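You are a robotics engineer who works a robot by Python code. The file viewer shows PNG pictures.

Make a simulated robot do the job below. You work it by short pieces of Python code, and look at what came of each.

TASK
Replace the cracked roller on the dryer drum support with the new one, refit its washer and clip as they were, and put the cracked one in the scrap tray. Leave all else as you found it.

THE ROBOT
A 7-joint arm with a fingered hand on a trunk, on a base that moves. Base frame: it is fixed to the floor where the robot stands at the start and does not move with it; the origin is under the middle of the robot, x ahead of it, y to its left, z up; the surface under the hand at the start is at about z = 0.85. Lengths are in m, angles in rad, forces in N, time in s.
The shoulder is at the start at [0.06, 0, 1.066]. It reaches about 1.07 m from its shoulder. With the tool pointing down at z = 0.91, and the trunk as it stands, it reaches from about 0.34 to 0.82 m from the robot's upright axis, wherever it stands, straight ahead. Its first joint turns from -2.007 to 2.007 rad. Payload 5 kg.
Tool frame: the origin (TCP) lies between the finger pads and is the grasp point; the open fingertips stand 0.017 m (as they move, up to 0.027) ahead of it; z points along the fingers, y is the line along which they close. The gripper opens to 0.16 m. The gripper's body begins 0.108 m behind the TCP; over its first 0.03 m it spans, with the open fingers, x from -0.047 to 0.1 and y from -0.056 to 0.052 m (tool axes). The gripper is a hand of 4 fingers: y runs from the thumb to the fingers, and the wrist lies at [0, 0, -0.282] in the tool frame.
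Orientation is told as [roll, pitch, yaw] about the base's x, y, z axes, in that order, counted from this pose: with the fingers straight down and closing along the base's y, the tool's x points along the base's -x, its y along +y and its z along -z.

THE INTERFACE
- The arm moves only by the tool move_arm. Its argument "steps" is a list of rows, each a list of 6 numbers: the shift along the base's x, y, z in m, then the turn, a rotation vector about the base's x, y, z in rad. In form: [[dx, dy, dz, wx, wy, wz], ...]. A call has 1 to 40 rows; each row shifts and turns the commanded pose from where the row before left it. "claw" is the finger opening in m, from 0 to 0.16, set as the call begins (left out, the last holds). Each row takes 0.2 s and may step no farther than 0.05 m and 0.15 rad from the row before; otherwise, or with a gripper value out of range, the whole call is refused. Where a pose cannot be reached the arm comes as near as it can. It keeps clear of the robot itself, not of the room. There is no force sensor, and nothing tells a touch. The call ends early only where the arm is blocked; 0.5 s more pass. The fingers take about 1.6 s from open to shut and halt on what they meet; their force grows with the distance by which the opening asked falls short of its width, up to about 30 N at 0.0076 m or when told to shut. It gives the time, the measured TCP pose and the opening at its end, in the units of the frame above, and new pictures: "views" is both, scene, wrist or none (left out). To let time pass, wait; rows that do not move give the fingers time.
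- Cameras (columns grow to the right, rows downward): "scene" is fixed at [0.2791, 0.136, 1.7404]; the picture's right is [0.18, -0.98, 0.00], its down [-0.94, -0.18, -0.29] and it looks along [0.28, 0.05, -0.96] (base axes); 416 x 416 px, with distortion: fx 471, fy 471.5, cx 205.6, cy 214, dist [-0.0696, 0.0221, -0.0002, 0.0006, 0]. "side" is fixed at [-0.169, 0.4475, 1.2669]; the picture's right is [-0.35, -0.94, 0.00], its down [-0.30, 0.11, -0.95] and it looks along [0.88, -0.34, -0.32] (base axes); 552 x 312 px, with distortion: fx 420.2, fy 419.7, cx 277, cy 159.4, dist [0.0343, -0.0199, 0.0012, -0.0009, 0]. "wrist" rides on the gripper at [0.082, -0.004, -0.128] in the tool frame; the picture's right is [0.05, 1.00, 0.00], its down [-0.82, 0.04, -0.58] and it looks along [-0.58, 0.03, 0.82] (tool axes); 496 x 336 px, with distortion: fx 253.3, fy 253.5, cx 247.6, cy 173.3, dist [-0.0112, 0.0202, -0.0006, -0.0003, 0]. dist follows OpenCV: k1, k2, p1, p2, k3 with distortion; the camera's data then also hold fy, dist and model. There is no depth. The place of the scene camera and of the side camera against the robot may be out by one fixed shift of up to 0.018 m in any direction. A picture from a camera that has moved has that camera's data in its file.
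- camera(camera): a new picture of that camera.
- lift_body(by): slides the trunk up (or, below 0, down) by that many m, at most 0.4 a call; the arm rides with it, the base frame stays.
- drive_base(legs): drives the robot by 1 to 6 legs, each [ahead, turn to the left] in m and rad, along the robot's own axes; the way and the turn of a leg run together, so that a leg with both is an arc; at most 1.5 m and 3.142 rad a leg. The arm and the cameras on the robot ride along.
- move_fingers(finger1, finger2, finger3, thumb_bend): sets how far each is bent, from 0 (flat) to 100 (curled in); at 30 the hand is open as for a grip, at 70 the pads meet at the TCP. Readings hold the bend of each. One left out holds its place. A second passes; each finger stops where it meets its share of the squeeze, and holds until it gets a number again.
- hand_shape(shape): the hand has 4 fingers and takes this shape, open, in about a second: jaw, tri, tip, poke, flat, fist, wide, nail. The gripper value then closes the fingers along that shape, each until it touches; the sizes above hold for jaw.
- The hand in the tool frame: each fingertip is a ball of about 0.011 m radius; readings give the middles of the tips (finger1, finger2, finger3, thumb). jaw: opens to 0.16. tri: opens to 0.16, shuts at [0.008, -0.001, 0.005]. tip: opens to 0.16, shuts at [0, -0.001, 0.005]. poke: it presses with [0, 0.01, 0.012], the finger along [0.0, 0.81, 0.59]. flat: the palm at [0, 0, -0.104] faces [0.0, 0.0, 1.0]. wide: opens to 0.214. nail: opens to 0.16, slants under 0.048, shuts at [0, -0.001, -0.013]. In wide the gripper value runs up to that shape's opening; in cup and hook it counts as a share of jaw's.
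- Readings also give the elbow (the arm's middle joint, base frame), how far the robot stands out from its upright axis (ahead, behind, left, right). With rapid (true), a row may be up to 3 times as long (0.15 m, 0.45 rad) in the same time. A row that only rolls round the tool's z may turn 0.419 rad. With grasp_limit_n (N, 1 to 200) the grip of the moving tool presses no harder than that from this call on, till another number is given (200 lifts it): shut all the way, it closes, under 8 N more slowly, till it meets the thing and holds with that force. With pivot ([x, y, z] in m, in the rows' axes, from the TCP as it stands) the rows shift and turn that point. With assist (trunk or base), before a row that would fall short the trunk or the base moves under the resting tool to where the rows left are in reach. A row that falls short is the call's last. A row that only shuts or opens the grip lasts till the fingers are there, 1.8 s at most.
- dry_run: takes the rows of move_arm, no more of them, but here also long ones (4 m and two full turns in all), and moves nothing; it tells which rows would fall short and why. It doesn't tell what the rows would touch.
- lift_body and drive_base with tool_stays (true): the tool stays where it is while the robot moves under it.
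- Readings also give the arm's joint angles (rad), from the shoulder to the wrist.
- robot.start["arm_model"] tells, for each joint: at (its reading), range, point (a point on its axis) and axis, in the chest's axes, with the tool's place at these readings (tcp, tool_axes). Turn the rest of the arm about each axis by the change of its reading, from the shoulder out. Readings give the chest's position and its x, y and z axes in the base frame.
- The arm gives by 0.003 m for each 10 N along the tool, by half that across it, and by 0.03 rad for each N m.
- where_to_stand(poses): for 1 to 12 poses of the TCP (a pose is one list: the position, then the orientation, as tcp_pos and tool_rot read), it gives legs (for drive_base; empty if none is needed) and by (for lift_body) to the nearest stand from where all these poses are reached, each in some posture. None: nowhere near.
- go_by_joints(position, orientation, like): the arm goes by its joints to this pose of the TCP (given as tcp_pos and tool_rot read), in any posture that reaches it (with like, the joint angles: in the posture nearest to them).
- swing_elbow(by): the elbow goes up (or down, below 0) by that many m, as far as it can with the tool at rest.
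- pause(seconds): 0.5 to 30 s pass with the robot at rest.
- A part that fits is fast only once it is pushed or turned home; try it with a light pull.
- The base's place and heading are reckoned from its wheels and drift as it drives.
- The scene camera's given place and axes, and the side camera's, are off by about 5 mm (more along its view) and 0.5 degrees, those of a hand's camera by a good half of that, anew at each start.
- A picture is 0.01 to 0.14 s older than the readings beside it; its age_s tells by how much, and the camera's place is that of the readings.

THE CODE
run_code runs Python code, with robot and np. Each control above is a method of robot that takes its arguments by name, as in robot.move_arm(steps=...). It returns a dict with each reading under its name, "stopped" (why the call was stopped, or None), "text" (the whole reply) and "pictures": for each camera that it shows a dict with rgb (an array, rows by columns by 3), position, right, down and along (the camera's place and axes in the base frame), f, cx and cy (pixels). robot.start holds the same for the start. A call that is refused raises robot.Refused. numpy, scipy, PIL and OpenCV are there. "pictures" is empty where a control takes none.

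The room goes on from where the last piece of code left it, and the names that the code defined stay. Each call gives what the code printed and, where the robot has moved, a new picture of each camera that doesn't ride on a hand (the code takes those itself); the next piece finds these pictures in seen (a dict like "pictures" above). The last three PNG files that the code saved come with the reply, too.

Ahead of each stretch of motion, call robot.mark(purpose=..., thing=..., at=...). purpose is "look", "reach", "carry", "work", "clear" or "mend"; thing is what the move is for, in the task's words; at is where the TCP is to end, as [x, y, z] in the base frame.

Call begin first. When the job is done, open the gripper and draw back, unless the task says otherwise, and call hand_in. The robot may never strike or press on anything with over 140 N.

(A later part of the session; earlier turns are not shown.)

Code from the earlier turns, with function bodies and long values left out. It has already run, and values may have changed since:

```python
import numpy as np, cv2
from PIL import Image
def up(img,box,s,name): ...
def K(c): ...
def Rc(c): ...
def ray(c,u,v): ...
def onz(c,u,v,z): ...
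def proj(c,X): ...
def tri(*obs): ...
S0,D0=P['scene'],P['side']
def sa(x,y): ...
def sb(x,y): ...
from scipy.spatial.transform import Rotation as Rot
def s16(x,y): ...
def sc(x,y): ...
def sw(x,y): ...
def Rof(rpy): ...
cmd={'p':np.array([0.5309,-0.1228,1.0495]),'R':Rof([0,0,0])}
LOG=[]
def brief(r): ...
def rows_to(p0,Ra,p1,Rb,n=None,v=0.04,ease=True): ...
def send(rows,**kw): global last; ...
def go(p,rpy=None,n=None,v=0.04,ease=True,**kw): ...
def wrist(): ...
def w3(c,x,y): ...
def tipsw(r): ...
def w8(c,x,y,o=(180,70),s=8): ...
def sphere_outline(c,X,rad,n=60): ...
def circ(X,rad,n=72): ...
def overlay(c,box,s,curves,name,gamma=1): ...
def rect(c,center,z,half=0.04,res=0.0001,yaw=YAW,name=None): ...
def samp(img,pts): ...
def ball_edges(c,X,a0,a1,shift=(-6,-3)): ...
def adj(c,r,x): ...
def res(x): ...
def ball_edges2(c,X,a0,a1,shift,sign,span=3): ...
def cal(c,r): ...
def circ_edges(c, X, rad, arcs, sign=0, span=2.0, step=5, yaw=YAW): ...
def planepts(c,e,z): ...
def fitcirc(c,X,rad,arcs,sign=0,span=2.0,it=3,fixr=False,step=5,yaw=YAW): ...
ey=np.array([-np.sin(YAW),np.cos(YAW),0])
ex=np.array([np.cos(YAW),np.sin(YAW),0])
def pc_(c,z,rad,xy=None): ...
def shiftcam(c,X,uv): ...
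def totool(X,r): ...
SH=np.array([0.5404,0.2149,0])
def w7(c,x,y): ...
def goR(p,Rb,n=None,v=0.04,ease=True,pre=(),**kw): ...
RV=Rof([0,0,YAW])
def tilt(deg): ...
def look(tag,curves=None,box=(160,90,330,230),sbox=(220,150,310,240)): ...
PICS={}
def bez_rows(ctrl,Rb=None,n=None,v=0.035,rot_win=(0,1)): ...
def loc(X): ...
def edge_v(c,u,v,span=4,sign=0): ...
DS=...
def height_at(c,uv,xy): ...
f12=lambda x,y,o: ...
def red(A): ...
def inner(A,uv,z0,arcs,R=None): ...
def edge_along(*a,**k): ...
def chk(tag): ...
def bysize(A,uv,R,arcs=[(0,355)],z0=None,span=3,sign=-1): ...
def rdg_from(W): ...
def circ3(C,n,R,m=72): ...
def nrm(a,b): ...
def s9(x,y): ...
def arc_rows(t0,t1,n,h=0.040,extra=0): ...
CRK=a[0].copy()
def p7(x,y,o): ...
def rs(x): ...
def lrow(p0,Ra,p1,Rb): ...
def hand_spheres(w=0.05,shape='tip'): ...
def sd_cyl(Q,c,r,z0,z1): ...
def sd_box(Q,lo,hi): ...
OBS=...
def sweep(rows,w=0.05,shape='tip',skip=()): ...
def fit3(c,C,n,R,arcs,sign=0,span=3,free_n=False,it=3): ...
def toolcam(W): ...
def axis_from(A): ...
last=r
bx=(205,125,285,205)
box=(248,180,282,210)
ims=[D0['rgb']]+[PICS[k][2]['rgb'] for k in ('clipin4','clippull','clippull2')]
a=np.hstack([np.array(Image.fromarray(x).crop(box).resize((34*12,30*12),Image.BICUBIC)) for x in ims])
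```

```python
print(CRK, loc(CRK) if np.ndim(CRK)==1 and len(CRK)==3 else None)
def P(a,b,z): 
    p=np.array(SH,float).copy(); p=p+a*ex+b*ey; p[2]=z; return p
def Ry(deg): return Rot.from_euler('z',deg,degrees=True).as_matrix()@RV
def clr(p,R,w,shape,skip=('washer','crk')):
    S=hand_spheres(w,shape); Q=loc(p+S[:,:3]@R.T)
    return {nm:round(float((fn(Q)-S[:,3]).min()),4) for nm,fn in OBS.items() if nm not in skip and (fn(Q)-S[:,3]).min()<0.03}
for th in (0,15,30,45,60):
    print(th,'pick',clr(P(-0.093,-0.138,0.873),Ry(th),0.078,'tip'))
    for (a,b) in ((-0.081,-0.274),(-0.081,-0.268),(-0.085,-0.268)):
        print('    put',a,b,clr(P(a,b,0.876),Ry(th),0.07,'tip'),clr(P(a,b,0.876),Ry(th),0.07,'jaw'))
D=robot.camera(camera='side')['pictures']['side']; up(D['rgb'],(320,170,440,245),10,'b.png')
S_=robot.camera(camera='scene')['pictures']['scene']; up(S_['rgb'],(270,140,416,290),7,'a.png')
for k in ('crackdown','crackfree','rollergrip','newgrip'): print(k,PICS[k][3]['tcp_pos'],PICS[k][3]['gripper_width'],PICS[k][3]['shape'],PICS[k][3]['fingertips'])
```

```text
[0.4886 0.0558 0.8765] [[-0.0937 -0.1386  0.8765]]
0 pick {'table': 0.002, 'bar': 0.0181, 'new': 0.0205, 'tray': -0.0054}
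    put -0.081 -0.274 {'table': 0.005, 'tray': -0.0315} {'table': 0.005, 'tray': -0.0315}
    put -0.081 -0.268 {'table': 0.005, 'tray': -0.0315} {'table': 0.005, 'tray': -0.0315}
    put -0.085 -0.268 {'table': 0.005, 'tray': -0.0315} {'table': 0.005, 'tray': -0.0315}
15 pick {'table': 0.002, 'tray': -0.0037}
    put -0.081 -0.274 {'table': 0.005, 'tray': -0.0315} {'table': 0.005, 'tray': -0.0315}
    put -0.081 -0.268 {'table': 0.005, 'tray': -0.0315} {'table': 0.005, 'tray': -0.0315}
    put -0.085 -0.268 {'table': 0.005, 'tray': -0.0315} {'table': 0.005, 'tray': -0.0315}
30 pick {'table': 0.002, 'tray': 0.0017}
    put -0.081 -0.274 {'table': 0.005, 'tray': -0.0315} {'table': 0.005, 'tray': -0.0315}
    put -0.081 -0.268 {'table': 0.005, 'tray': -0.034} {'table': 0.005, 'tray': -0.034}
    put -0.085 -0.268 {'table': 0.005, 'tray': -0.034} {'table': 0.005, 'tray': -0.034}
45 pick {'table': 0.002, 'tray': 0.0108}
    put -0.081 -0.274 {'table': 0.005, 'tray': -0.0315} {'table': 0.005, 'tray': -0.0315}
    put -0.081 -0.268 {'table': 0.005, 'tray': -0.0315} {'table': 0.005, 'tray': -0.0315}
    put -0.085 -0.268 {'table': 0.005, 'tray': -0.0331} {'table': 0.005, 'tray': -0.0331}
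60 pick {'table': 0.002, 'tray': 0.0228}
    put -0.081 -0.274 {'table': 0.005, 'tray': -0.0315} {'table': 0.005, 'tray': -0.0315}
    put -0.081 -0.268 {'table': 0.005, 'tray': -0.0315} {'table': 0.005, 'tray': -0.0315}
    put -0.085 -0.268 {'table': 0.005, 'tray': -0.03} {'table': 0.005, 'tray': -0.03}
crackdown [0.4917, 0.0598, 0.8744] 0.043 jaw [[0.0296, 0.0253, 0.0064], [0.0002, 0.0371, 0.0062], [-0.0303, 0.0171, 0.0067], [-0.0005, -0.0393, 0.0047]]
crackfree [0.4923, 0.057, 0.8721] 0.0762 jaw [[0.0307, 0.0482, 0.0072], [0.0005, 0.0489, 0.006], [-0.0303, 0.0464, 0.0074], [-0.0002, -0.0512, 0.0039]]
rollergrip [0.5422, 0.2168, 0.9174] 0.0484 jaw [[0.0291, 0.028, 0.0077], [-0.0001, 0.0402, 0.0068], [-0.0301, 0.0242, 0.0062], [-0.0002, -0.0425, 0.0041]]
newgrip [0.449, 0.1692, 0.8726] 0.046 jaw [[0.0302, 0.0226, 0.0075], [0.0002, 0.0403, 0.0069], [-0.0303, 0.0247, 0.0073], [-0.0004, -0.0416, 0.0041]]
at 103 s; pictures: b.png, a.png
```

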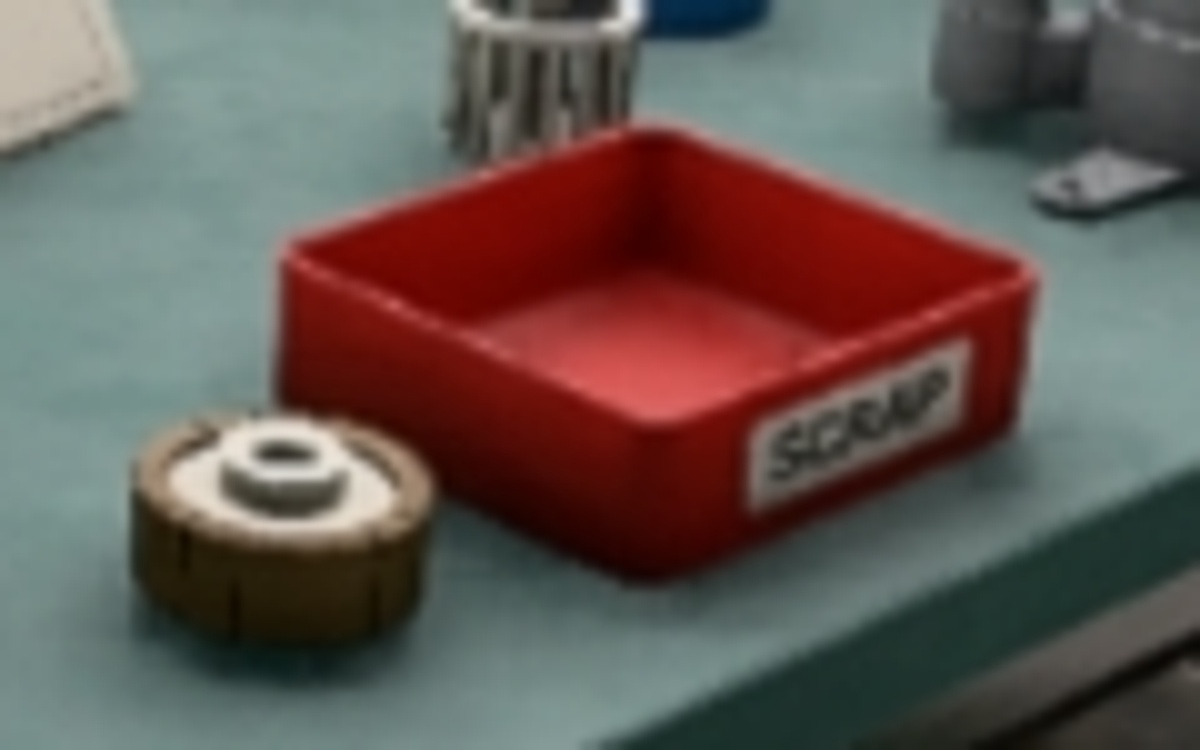

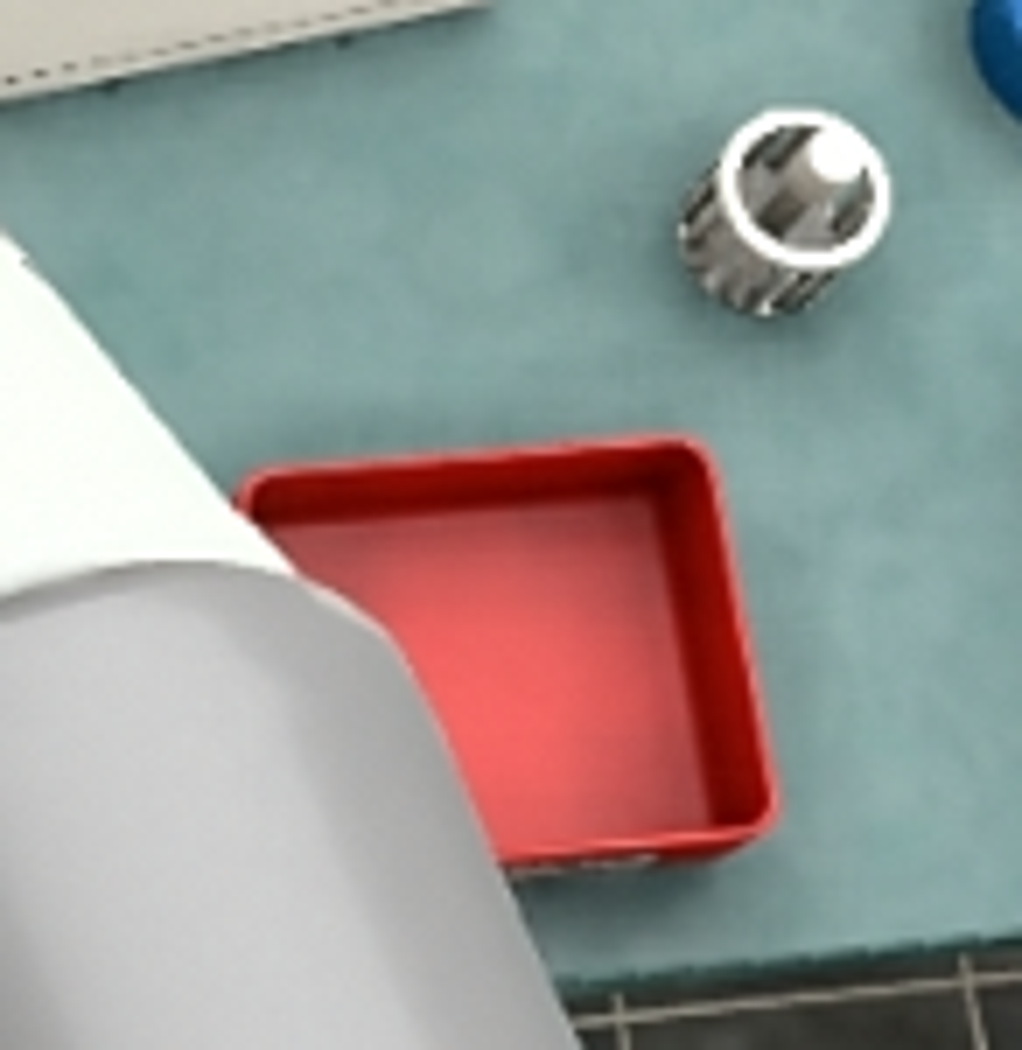

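```python
from scipy.optimize import least_squares
Dn_=dict(DS); Dn_['rgb']=D['rgb']
def rrect(c,hx,hy,ang,z,r=0.01,n=14):
    pts=[]
    for sx,sy,a0 in((1,1,0),(-1,1,90),(-1,-1,180),(1,-1,270)):
        for a in np.radians(np.linspace(a0,a0+90,4)): pts.append([sx*(hx-r)+r*np.cos(a),sy*(hy-r)+r*np.sin(a)])
    pts=np.array(pts+[pts[0]]); out=[]
    for a,b in zip(pts[:-1],pts[1:]):
        m=max(1,int(np.linalg.norm(b-a)/0.005))
        out+= [a+(b-a)*k/m for k in range(m)]
    out=np.array(out); ca,sa=np.cos(ang),np.sin(ang); out=out@np.array([[ca,sa],[-sa,ca]])+c
    return np.array([P(a,b,z) for a,b in out])
f=lambda x,y:(320+x/10-.5,170+y/10-.5)
for nm,q in dict(near=(648,428),left=(283,255),far=(652,122),right=(1038,270)).items(): print(nm,loc(onz(Dn_,*f(*q),0.888)).round(4))
for nm,q in dict(near=(648,582),left=(278,408),right=(1018,432)).items(): print('base',nm,loc(onz(Dn_,*f(*q),0.849)).round(4))
print('roller hub',loc(onz(Dn_,*f(286,452),0.884)).round(4))
g=lambda x,y:(270+x/7-.5,140+y/7-.5)
for nm,q in dict(fl=(238,472),fr=(712,430),nr=(785,830),n=(500,868)).items(): print('scene',nm,loc(onz(S_,*g(*q),0.888)).round(4))
print('scene left shaft',loc(onz(S_,100.5,204,0.9435)).round(4))
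overlay(Dn_,(320,170,440,245),10,[proj(Dn_,rrect(np.array([-0.081,-0.274]),0.06,0.07,0,z)) for z in(0.888,0.849)],'b.png')
```

```text
near [[-0.1365 -0.1985  0.888 ]]
left [[-0.0321 -0.2024  0.888 ]]
far [[-0.0289 -0.33    0.888 ]]
right [[-0.1358 -0.3288  0.888 ]]
base near [[-0.133  -0.2076  0.849 ]]
base left [[-0.03   -0.2059  0.849 ]]
base right [[-0.1358 -0.3285  0.849 ]]
roller hub [[-0.0953 -0.1383  0.884 ]]
scene fl [[-0.0217 -0.2147  0.888 ]]
scene fr [[-0.022 -0.347  0.888]]
scene nr [[-0.1338 -0.345   0.888 ]]
scene n [[-0.1363 -0.2672  0.888 ]]
scene left shaft [[0.0015 0.1587 0.9435]]
at 103 s; pictures: b.png
```

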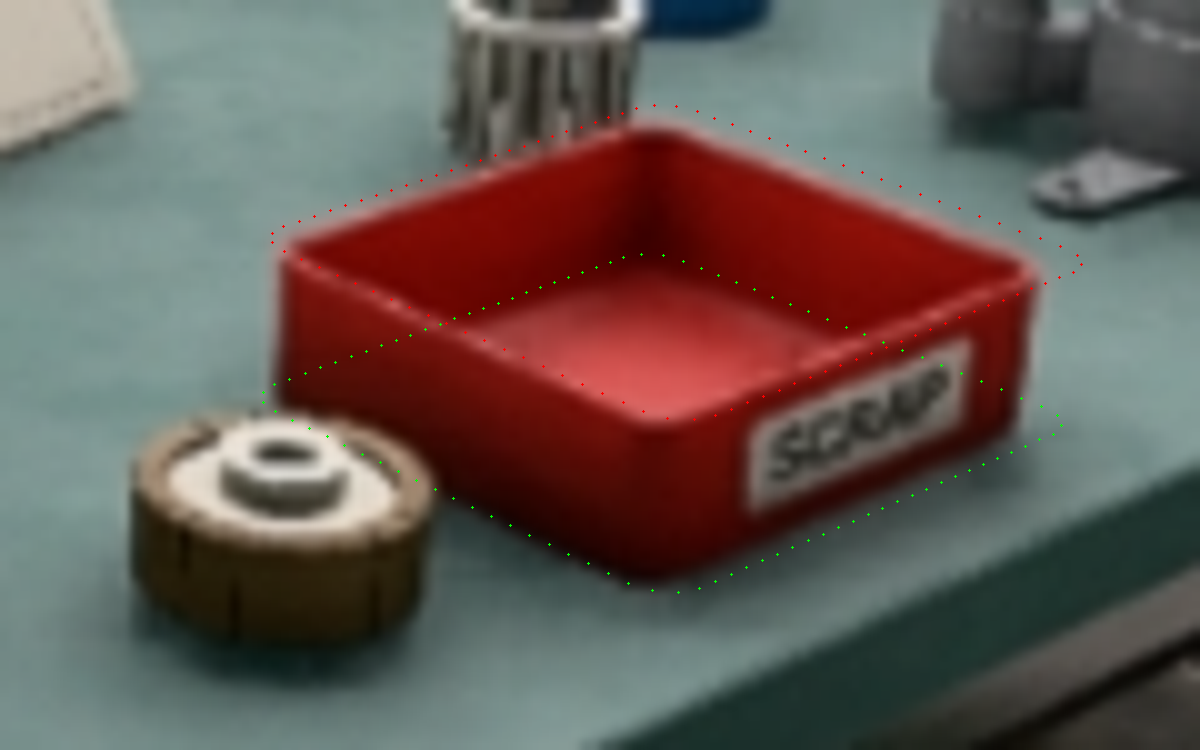

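```python
TC=np.array([-0.081,-0.267]); TH=np.array([0.057,0.0668]); RIM=0.888
def sd_tray(Q):
    d=np.abs(Q[:,:2]-TC)-(TH-0.008); s=np.linalg.norm(np.maximum(d,0),axis=1)+np.minimum(d.max(1),0)-0.008
    a=np.abs(s+0.0015)-0.0015; b=Q[:,2]-RIM
    return np.linalg.norm(np.maximum(np.c_[a,b],0),axis=1)+np.minimum(np.maximum(a,b),0)
OBS['tray']=sd_tray
best=[]
for th in range(25,52,3):
    for a in np.arange(-0.01,0.0101,0.001):
        for b in np.arange(-0.012,0.0081,0.001):
            S=hand_spheres(0.066,'tip'); Q=loc(P(TC[0]+a,TC[1]+b,0.882)+S[:,:3]@Ry(th).T)
            best.append(((sd_tray(Q)-S[:,3]).min(),th,a,b))
best.sort(reverse=True); print(np.round(best[:5],4))
TH_=37
print(clr(P(-0.0935,-0.138,0.878),Ry(TH_),0.072,'tip'))
print(robot.dry_run(steps=[list(P(-0.0935,-0.138,0.99)-cmd['p'])+[0,0,np.radians(TH_)],[0,0,-0.112,0,0,0],[0,0,0.06,0,0,0],list(P(-0.078,-0.272,0.938)-P(-0.0935,-0.138,0.938))+[0,0,0],[0,0,-0.056,0,0,0]])['text'][:400])
robot.mark(purpose='clear',thing='clip',at=[0.5404,0.2138,0.9693])
r=send([[0,0,0,0,0,0],[0,0,0.002,0,0,0],[0,0,0.007,0,0,0],[0,0,0.012,0,0,0],[0,0,0.013,0,0,0]],claw=0.04)
HOV=P(-0.0935,-0.138,0.922)
rows,pts=bez_rows([P(0,-0.005,0.995),P(-0.0935,-0.138,1.0),HOV],Ry(TH_),v=0.03,rot_win=(0.1,0.9))
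sweep(rows,0.072,'tip',skip=('washer',))
A,D=look('clipfree2')
```

```text
[[ 0.0055 37.      0.005  -0.005 ]
 [ 0.0055 37.      0.004  -0.005 ]
 [ 0.0055 37.      0.002  -0.005 ]
 [ 0.0055 37.      0.003  -0.005 ]
 [ 0.0055 37.      0.005  -0.004 ]]
{'table': 0.007, 'tray': 0.0057}
every row is in reach
fingertips at the last pose, as now bent (base frame): [[0.448, -0.036, 0.877], [0.525, -0.056, 0.894], [0.483, 0.013, 0.877], [0.562, -0.084, 0.896]]
t 105.6 tcp [0.5417, 0.215, 0.9691] rot [-0.001, -0.001, 0.276] w 0.0395 stop None cmd [0.5404 0.2138 0.9693]
  tips [[0.0308, 0.1238, -0.0149], [-0.0001, 0.0297, -0.0124], [-0.0308, 0.1231, -0.0132], [-0.0006, -0.0327, -0.0129]] bend [2.0, 65.0, 2.0, 50.0]
11 rows; max step 0.027 0.11 {'table': (0.051, 10), 'bar': (0.0787, 0), 'new': (0.0234, 2), 'left': (0.0396, 0), 'tray': (0.0188, 10), 'crk': (0.0299, 10), 'card': (0.0864, 0)}
at 106 s; pictures: scene, side, a.png, b.png
```

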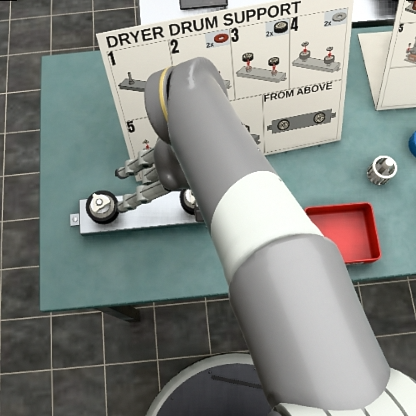

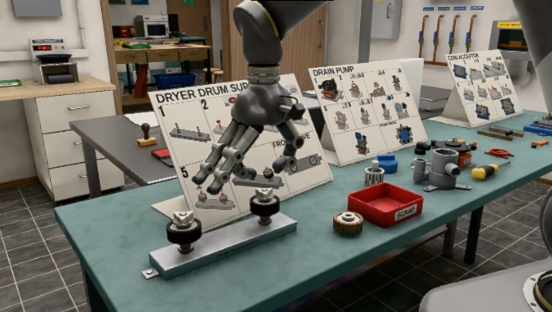

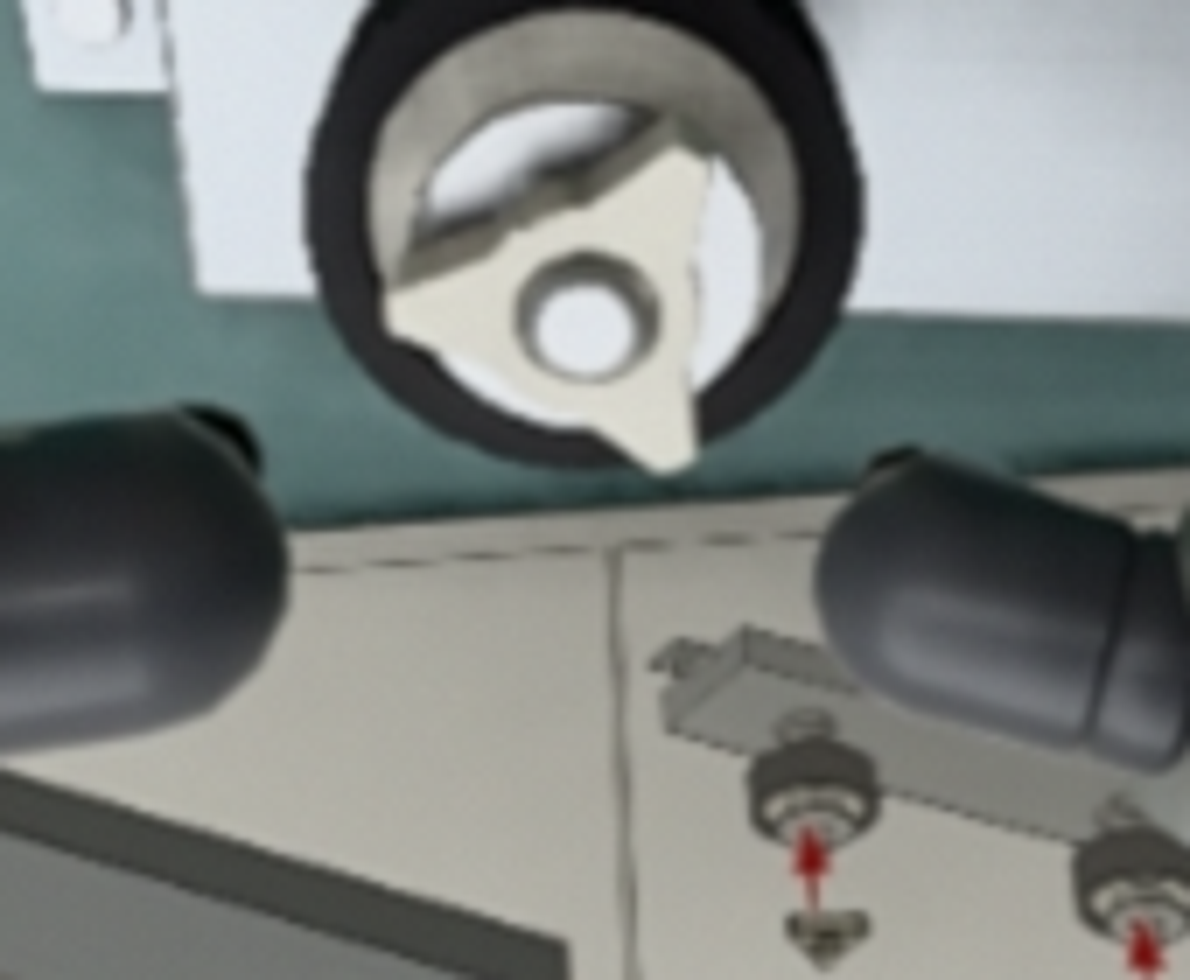

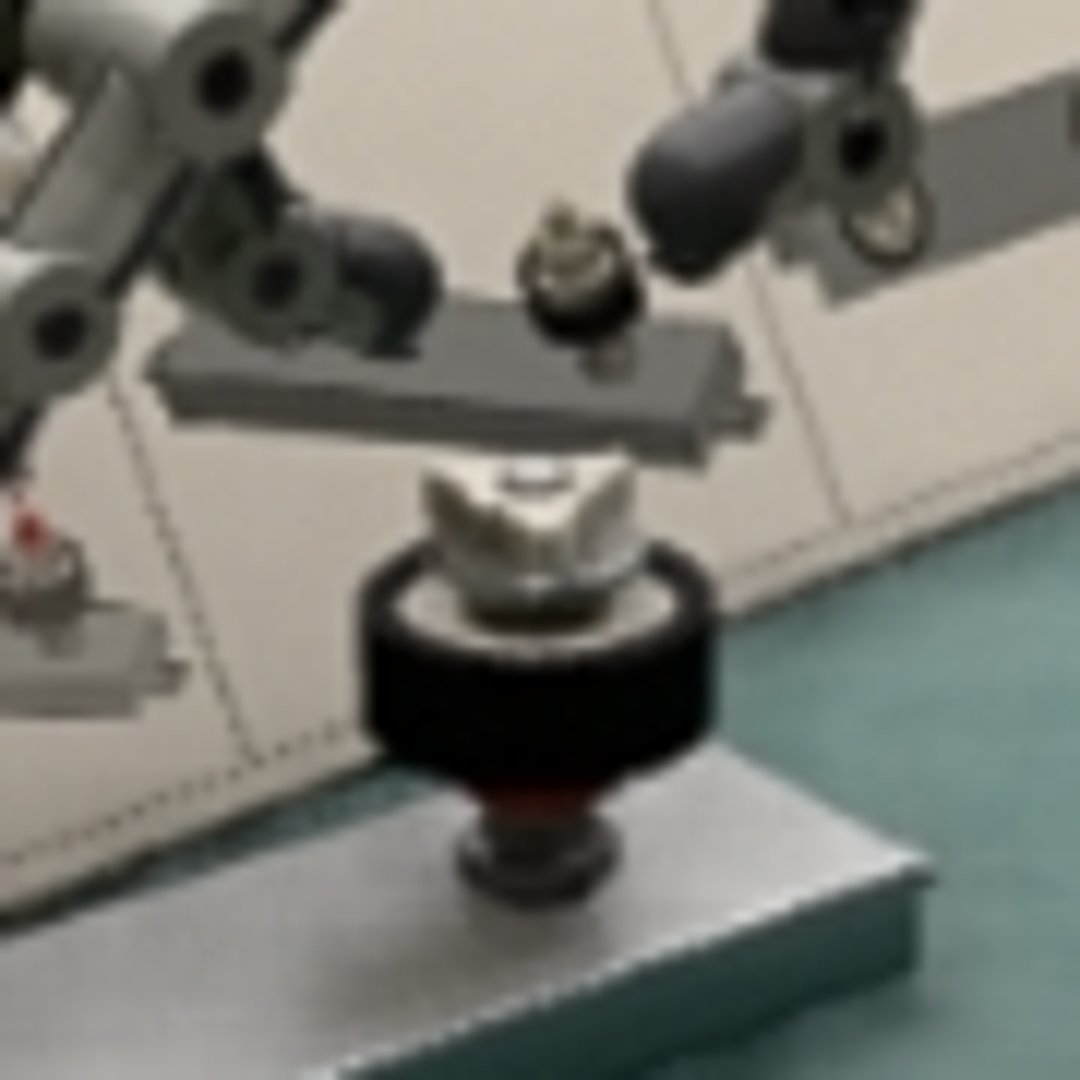

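```python
robot.mark(purpose='reach',thing='cracked roller',at=[float(x) for x in P(-0.0935,-0.138,0.878)])
r=send(rows,claw=0.072)
CK=P(-0.0935,-0.138,0)
W=wrist(); A=cal(W,last); D=robot.camera(camera='side')['pictures']['side']
PICS['overcrk']=(W,A,D,last,dict(p=cmd['p'].copy(),R=cmd['R'].copy()))
circ=lambda c,r,z:np.array([[c[0]+r*np.cos(t),c[1]+r*np.sin(t),z] for t in np.linspace(0,2*np.pi,50)])
overlay(A,(0,0,400,260),3,[proj(A,circ(CK,0.0295,0.8765)),proj(A,circ(CK,0.0125,0.884)),proj(A,rrect(TC,*TH,0,0.888))],'a.png')
overlay(A,(180,70,320,200),8,[proj(A,circ(CK,0.0295,0.8765)),proj(A,circ(CK,0.0125,0.884)),proj(A,circ(CK,0.0295,0.855))],'c.png')
up(D['rgb'],(300,130,440,245),8,'b.png')
```

```text
t 108.2 tcp [0.4898, 0.0553, 0.925] rot [-0.001, 0.005, 0.928] w 0.0719 stop None cmd [0.4886 0.0565 0.922 ]
  tips [[0.0308, 0.1238, -0.0149], [0.0005, 0.047, 0.0067], [-0.0308, 0.1231, -0.0132], [0.0004, -0.0495, 0.0039]] bend [2.0, 52.0, 2.0, 52.0]
at 108 s; pictures: scene, side, a.png, c.png, b.png
```

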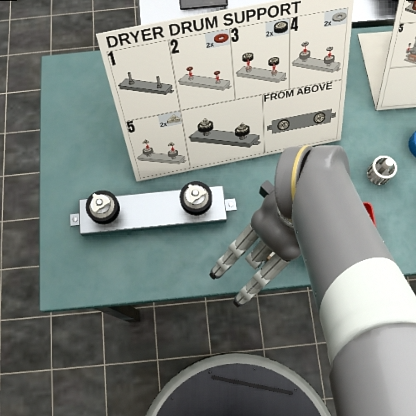

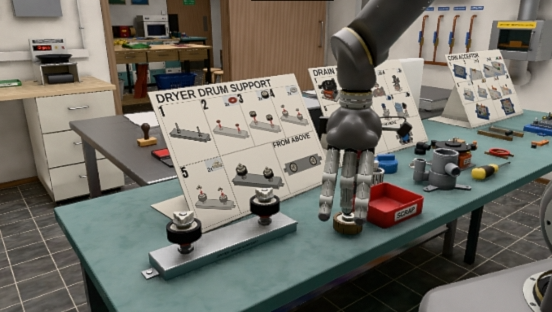

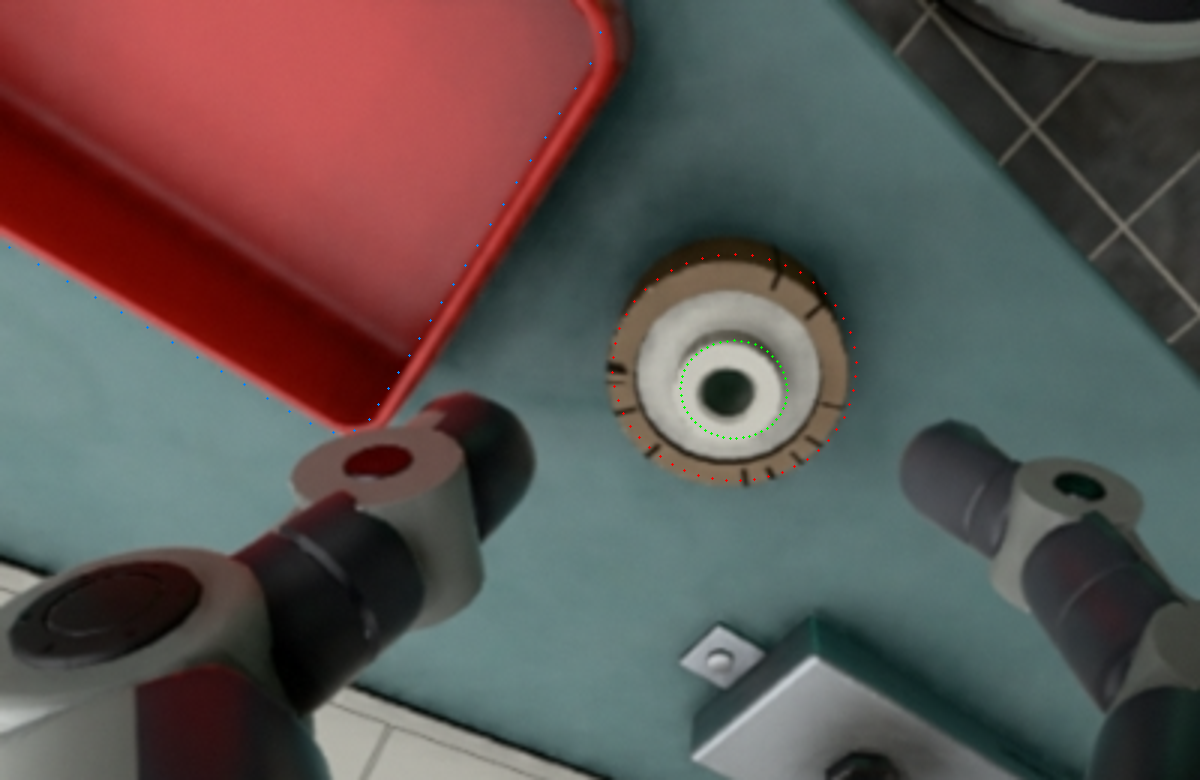

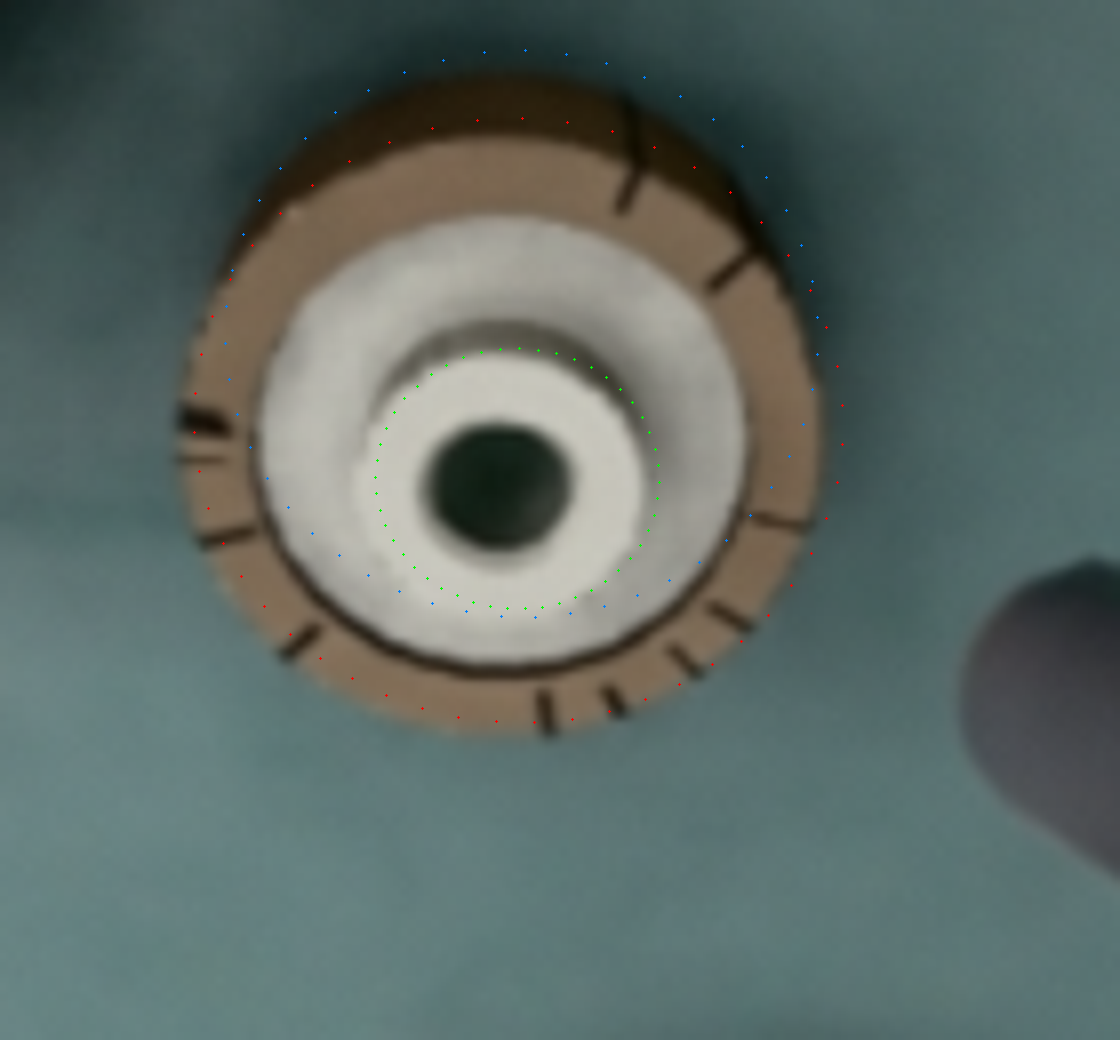

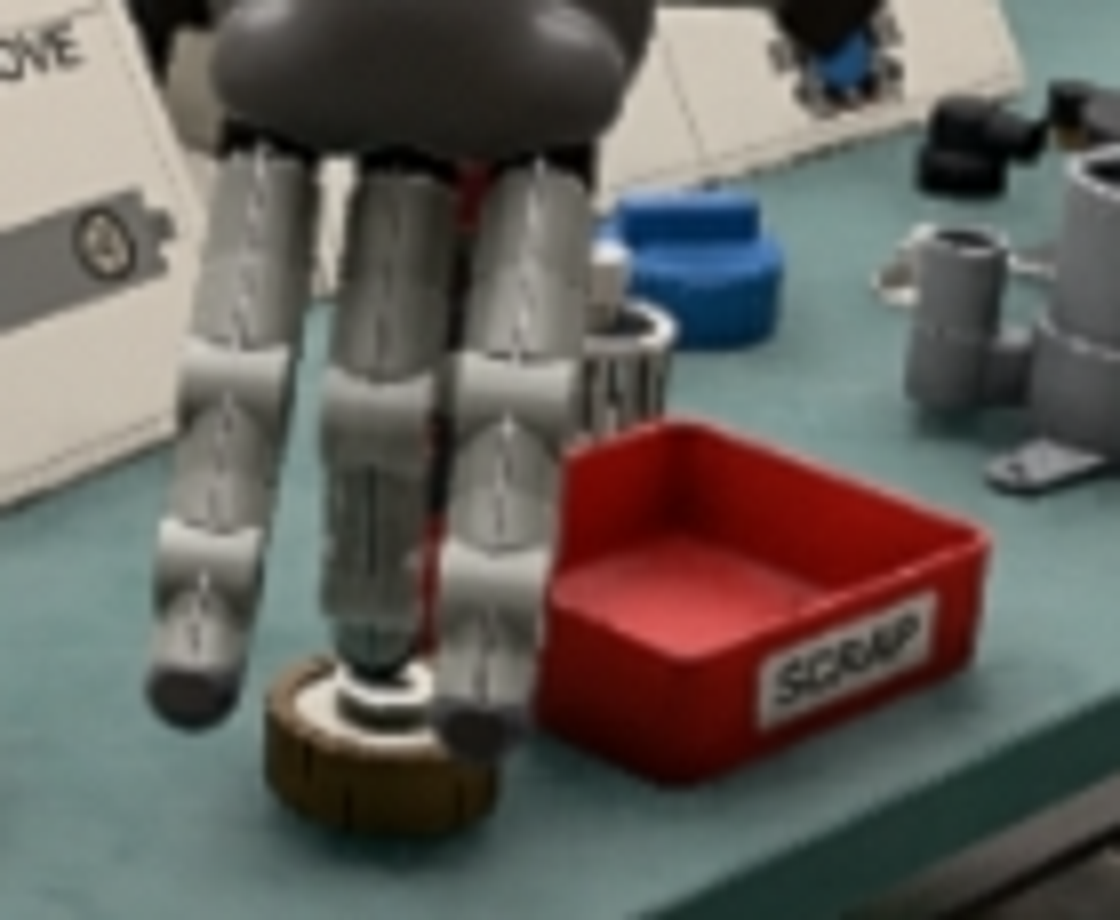

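```python
pT=np.array(last['tcp_pos']); RT=Rof(last['tool_rot'])
def ontoolx(u,v,x):
    o,d=ray(A,u,v); o=(o-pT)@RT; d=d@RT; return o+d*(x-o[0])/d[0]
h=lambda x,y:(x/3-.33,y/3-.33)
for x in (0.012,0.014):
    print('thumb knuckle',x,ontoolx(*h(378,461),x).round(4),ontoolx(*h(292,478),x).round(4),ontoolx(*h(463,452),x).round(4))
    print('finger knuckle',x,ontoolx(*h(1080,487),x).round(4),ontoolx(*h(1014,480),x).round(4),ontoolx(*h(1143,500),x).round(4))
print('far end of thumb knuckle',[ontoolx(*h(484,575),x).round(4) for x in(-0.012,-0.014)])
print('far end of finger knuckle',[ontoolx(*h(992,575),x).round(4) for x in(-0.012,-0.014)])
for z in (0.884,0.888):
    print(z,[loc(onz(A,*h(*q),z))[0][:2].round(4) for q in ((400,400),(500,240),(600,95),(0,235),(150,318),(320,420))])
print('floor edge',[loc(onz(A,*h(*q),0.852))[0][:2].round(4) for q in ((0,105),(200,232),(400,358))])
print('bench edge',[loc(onz(A,*h(*q),0.849))[0][:2].round(4) for q in ((838,0),(1200,375))])
k=lambda x,y:(180+x/8-.5,70+y/8-.5)
pts=np.array([loc(onz(A,*k(*q),0.8765))[0][:2] for q in ((510,135),(822,430),(500,740),(178,450),(755,245),(720,665),(260,650),(270,235))])
s=least_squares(lambda x:np.linalg.norm(pts-x[:2],axis=1)-x[2],[-0.09,-0.14,0.03]); print(s.x,np.abs(s.fun).max())
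print('tcp loc',loc(pT))
```

```text
thumb knuckle 0.012 [ 0.012  -0.0556 -0.0168] [ 0.012  -0.0664 -0.0228] [ 0.012  -0.0432 -0.0128]
finger knuckle 0.012 [ 0.012   0.0602 -0.015 ] [ 0.012   0.0493 -0.0137] [ 0.012   0.0696 -0.0182]
thumb knuckle 0.014 [ 0.014 -0.054 -0.02 ] [ 0.014  -0.0644 -0.0258] [ 0.014  -0.0419 -0.0161]
finger knuckle 0.014 [ 0.014   0.0584 -0.0183] [ 0.014   0.0478 -0.017 ] [ 0.014   0.0675 -0.0214]
far end of thumb knuckle [array([-0.012 , -0.0424, -0.0157]), array([-0.014 , -0.0434, -0.0133])]
far end of finger knuckle [array([-0.012 ,  0.0525, -0.0096]), array([-0.014 ,  0.0537, -0.0071])]
0.884 [array([-0.0406, -0.197 ]), array([-0.0884, -0.1974]), array([-0.1241, -0.1963]), array([-0.0223, -0.2761]), array([-0.0234, -0.248 ]), array([-0.0231, -0.2094])]
0.888 [array([-0.0434, -0.1967]), array([-0.0901, -0.1971]), array([-0.1249, -0.196 ]), array([-0.0255, -0.2739]), array([-0.0266, -0.2465]), array([-0.0263, -0.2088])]
floor edge [array([-0.0284, -0.2991]), array([-0.029 , -0.2573]), array([-0.0301, -0.2048])]
bench edge [array([-0.1657, -0.1692]), array([-0.1689, -0.0306])]
[-0.0909 -0.138   0.0298] 0.0007411212251584136
tcp loc [[-0.0926 -0.1395  0.925 ]]
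at 108 s; pictures: none, as the robot has not moved
```

```python
TC=np.array([-0.0805,-0.263])
Rg=Ry(48)
G=P(-0.091,-0.138,0.877)+0.001*Rg[:,1]
off=np.array(last['tcp_pos'])-cmd['p']; off[2]=0
Gc=G-0.5*off
rows,pts=bez_rows([Gc+[0,0,0.035],Gc+[0,0,0.03],Gc],Rg,n=7,rot_win=(0,0.45))
sweep(rows,0.068,'tip',skip=('washer',))
robot.mark(purpose='reach',thing='cracked roller',at=[float(x) for x in G])
r=send(rows,claw=0.068)
CK=P(-0.091,-0.138,0)
W=wrist(); A=cal(W,last); D=robot.camera(camera='side')['pictures']['side']
PICS['atcrk']=(W,A,D,last,dict(p=cmd['p'].copy(),R=cmd['R'].copy()))
overlay(A,(40,20,400,270),3,[proj(A,circ(CK,0.0295,0.8765)),proj(A,circ(CK,0.0125,0.884)),proj(A,rrect(TC,*TH,0,0.888))],'a.png')
up(D['rgb'],(300,150,440,255),8,'b.png'); print(loc(np.array(last['tcp_pos'])),loc(G))
```

```text
7 rows; max step 0.01 0.083 {'table': (0.006, 6), 'bar': (0.0916, 6), 'new': (0.0986, 0), 'left': (0.1979, 0), 'tray': (0.0111, 6), 'crk': (0.0023, 5), 'card': (0.1341, 6)}
t 110.1 tcp [0.4902, 0.0579, 0.8772] rot [0.0, 0.005, 1.12] w 0.0681 stop None cmd [0.4894 0.0582 0.877 ]
  tips [[0.0303, 0.1247, -0.0153], [0.0001, 0.0446, 0.003], [-0.0291, 0.1192, -0.0107], [0.0002, -0.0477, 0.0005]] bend [1.0, 53.0, 5.0, 50.0]
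[[-0.0915 -0.1371  0.8772]] [[-0.0917 -0.1373  0.877 ]]
at 110 s; pictures: scene, side, a.png, b.png
```

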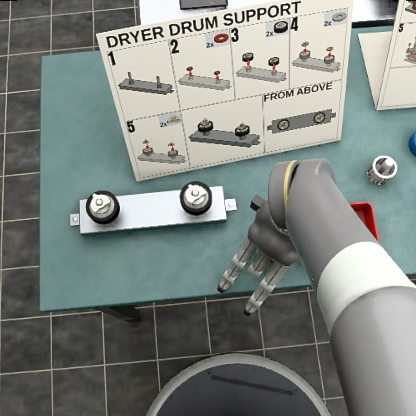

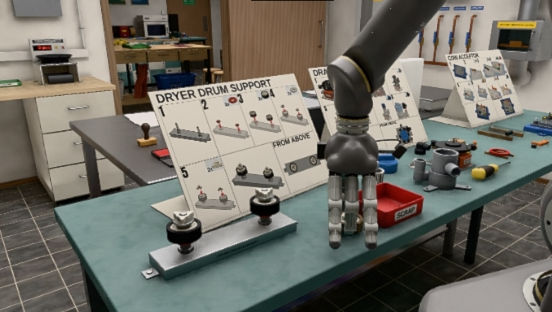

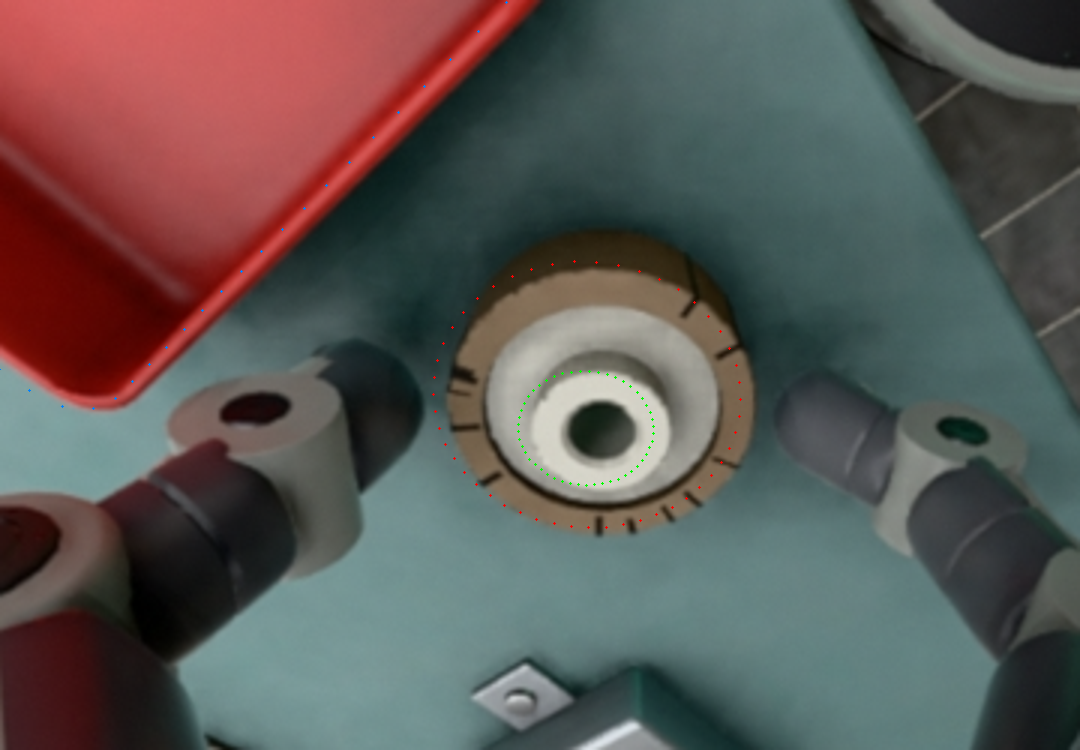

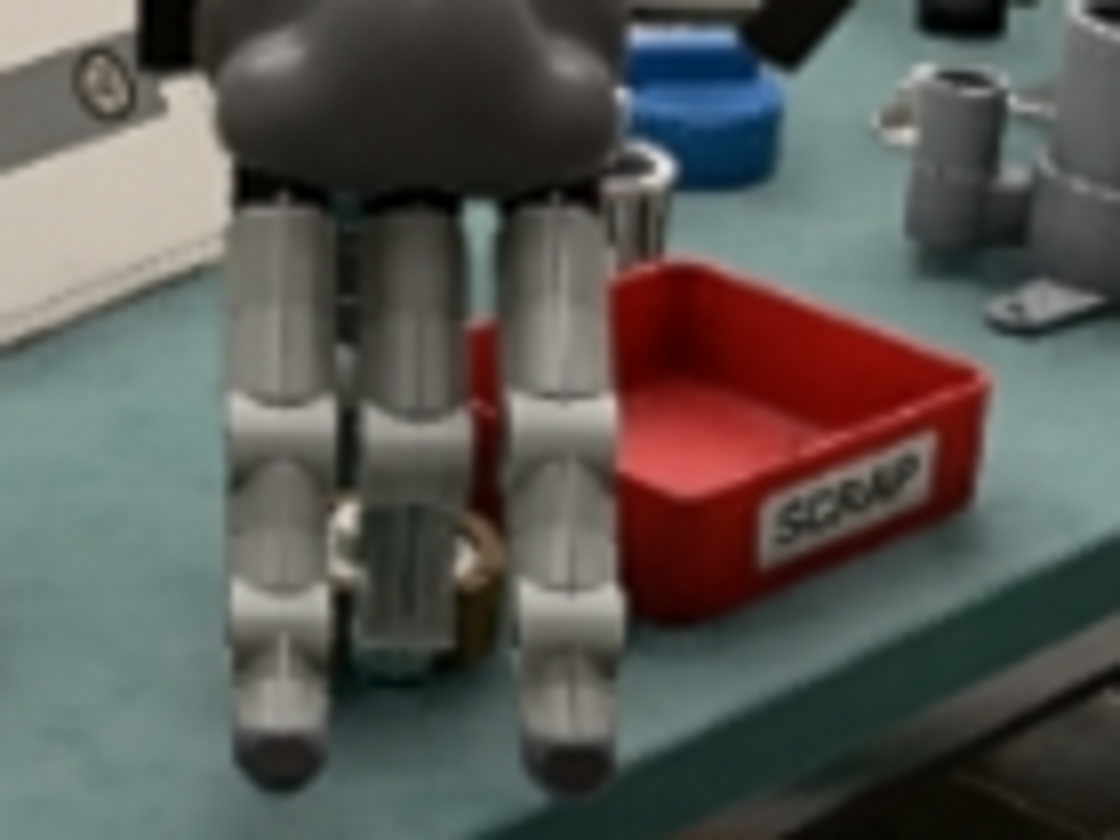

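```python
pT=np.array(last['tcp_pos']); RT=Rof(last['tool_rot'])
h=lambda x,y:(40+x/3-.33,20+y/3-.33)
pts=np.array([(onz(A,*h(*q),0.8765)-pT)@RT for q in ((605,268),(755,405),(600,536),(449,410),(738,345),(700,505),(482,485),(470,335))])
s=least_squares(lambda x:np.linalg.norm(pts[:,:2]-x[:2],axis=1)-x[2],[0,0,0.03]); print(s.x,np.abs(s.fun).max())
print('hub',(onz(A,*h(602,432),0.884)-pT)@RT)
tips=np.array(last['fingertips'])
def ballsil(c,r):
    o=np.array(A['position']); d=c-o; d/=np.linalg.norm(d); a=np.cross(d,[0,0,1.]); a/=np.linalg.norm(a); b=np.cross(d,a)
    return np.array([c+r*(a*np.cos(t)+b*np.sin(t)) for t in np.linspace(0,6.28,40)])
overlay(A,(120,80,360,220),5,[proj(A,ballsil(pT+RT@tips[1],0.011)),proj(A,ballsil(pT+RT@tips[3],0.0125)),proj(A,np.array([pT+RT@[0,y,0.0007] for y in np.linspace(-.05,.05,60)]))],'a.png')
```

```text
[-0.0015  0.0019  0.0298] 0.0004926462865397323
hub [ 0.0002  0.002  -0.0068]
at 110 s; pictures: a.png
```

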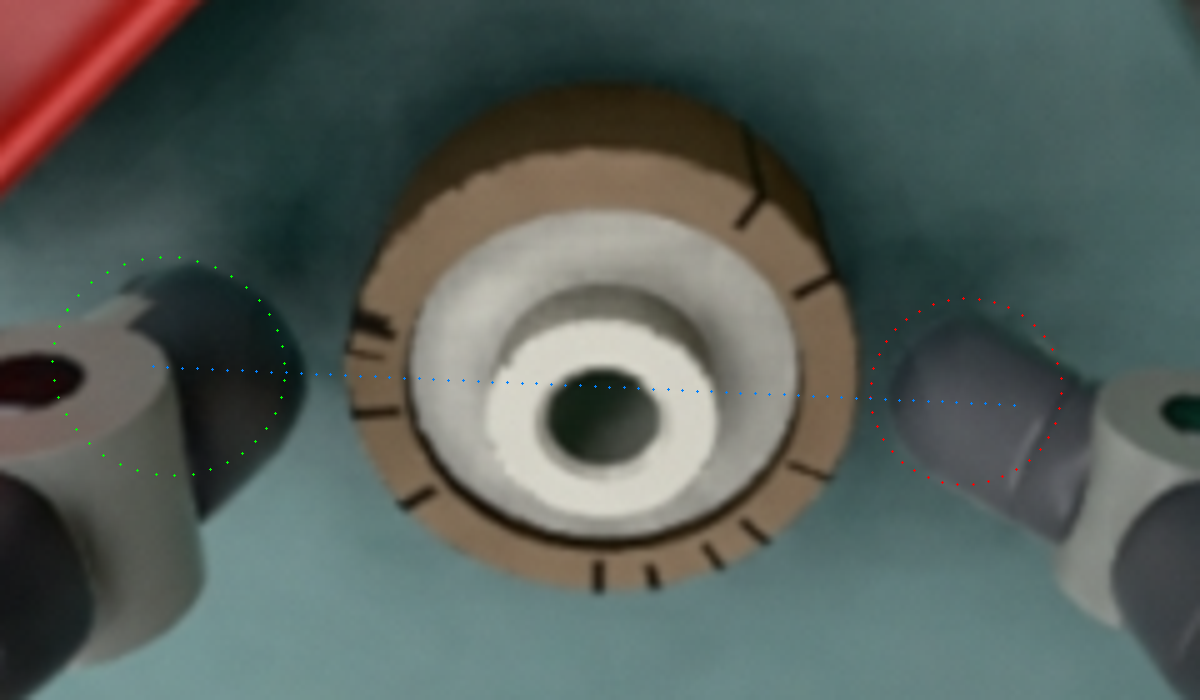

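```python
r=robot.move_fingers(finger2=60,thumb_bend=60); last=r; LOG.append(r); brief(r)
W=wrist(); A=cal(W,last); D=robot.camera(camera='side')['pictures']['side']
PICS['crkgrip']=(W,A,D,last,dict(p=cmd['p'].copy(),R=cmd['R'].copy()))
overlay(A,(80,60,400,240),4,[],'a.png'); print(r['text'][:600])
```

```text
t 111.4 tcp [0.4904, 0.0578, 0.8786] rot [-0.002, 0.005, 1.12] w 0.1502 stop None cmd [0.4894 0.0582 0.877 ]
  tips [[0.0303, 0.1247, -0.0153], [0.0, 0.041, 0.0067], [-0.03, 0.1175, -0.0095], [-0.0004, -0.0362, 0.0037]] bend [1.0, 55.0, 6.0, 59.0]
t: 111.4
tcp_pos: [0.4904, 0.0578, 0.8786]
tool_rot: [-0.002, 0.005, 1.12]
gripper_width: 0.1502
shape: fingers
bend: [1.0, 55.0, 6.0, 59.0]
fingertips: [[0.0303, 0.1247, -0.0153], [0.0, 0.041, 0.0067], [-0.03, 0.1175, -0.0095], [-0.0004, -0.0362, 0.0037]]
joint angles: [0.182, 0.293, 0.354, 2.136, -0.382, 0.859, -2.641]
elbow: [0.2085, -0.0137, 1.4272]
trunk travel left (down, up): [-0.675, 0.315]
robot x, y, heading: [0.0002, -0.002, -0.001]
stands out: [0.575, 0.302, 0.345, 0.345]
chest position: [0.001, 0.0008, 1.0663]
chest axes: [[1.0, -0.0001, 0.0], [0.0001, 1.0, 0.0], [0.0, 0.0, 1.0]]
at 111 s; pictures: scene, side, a.png
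```

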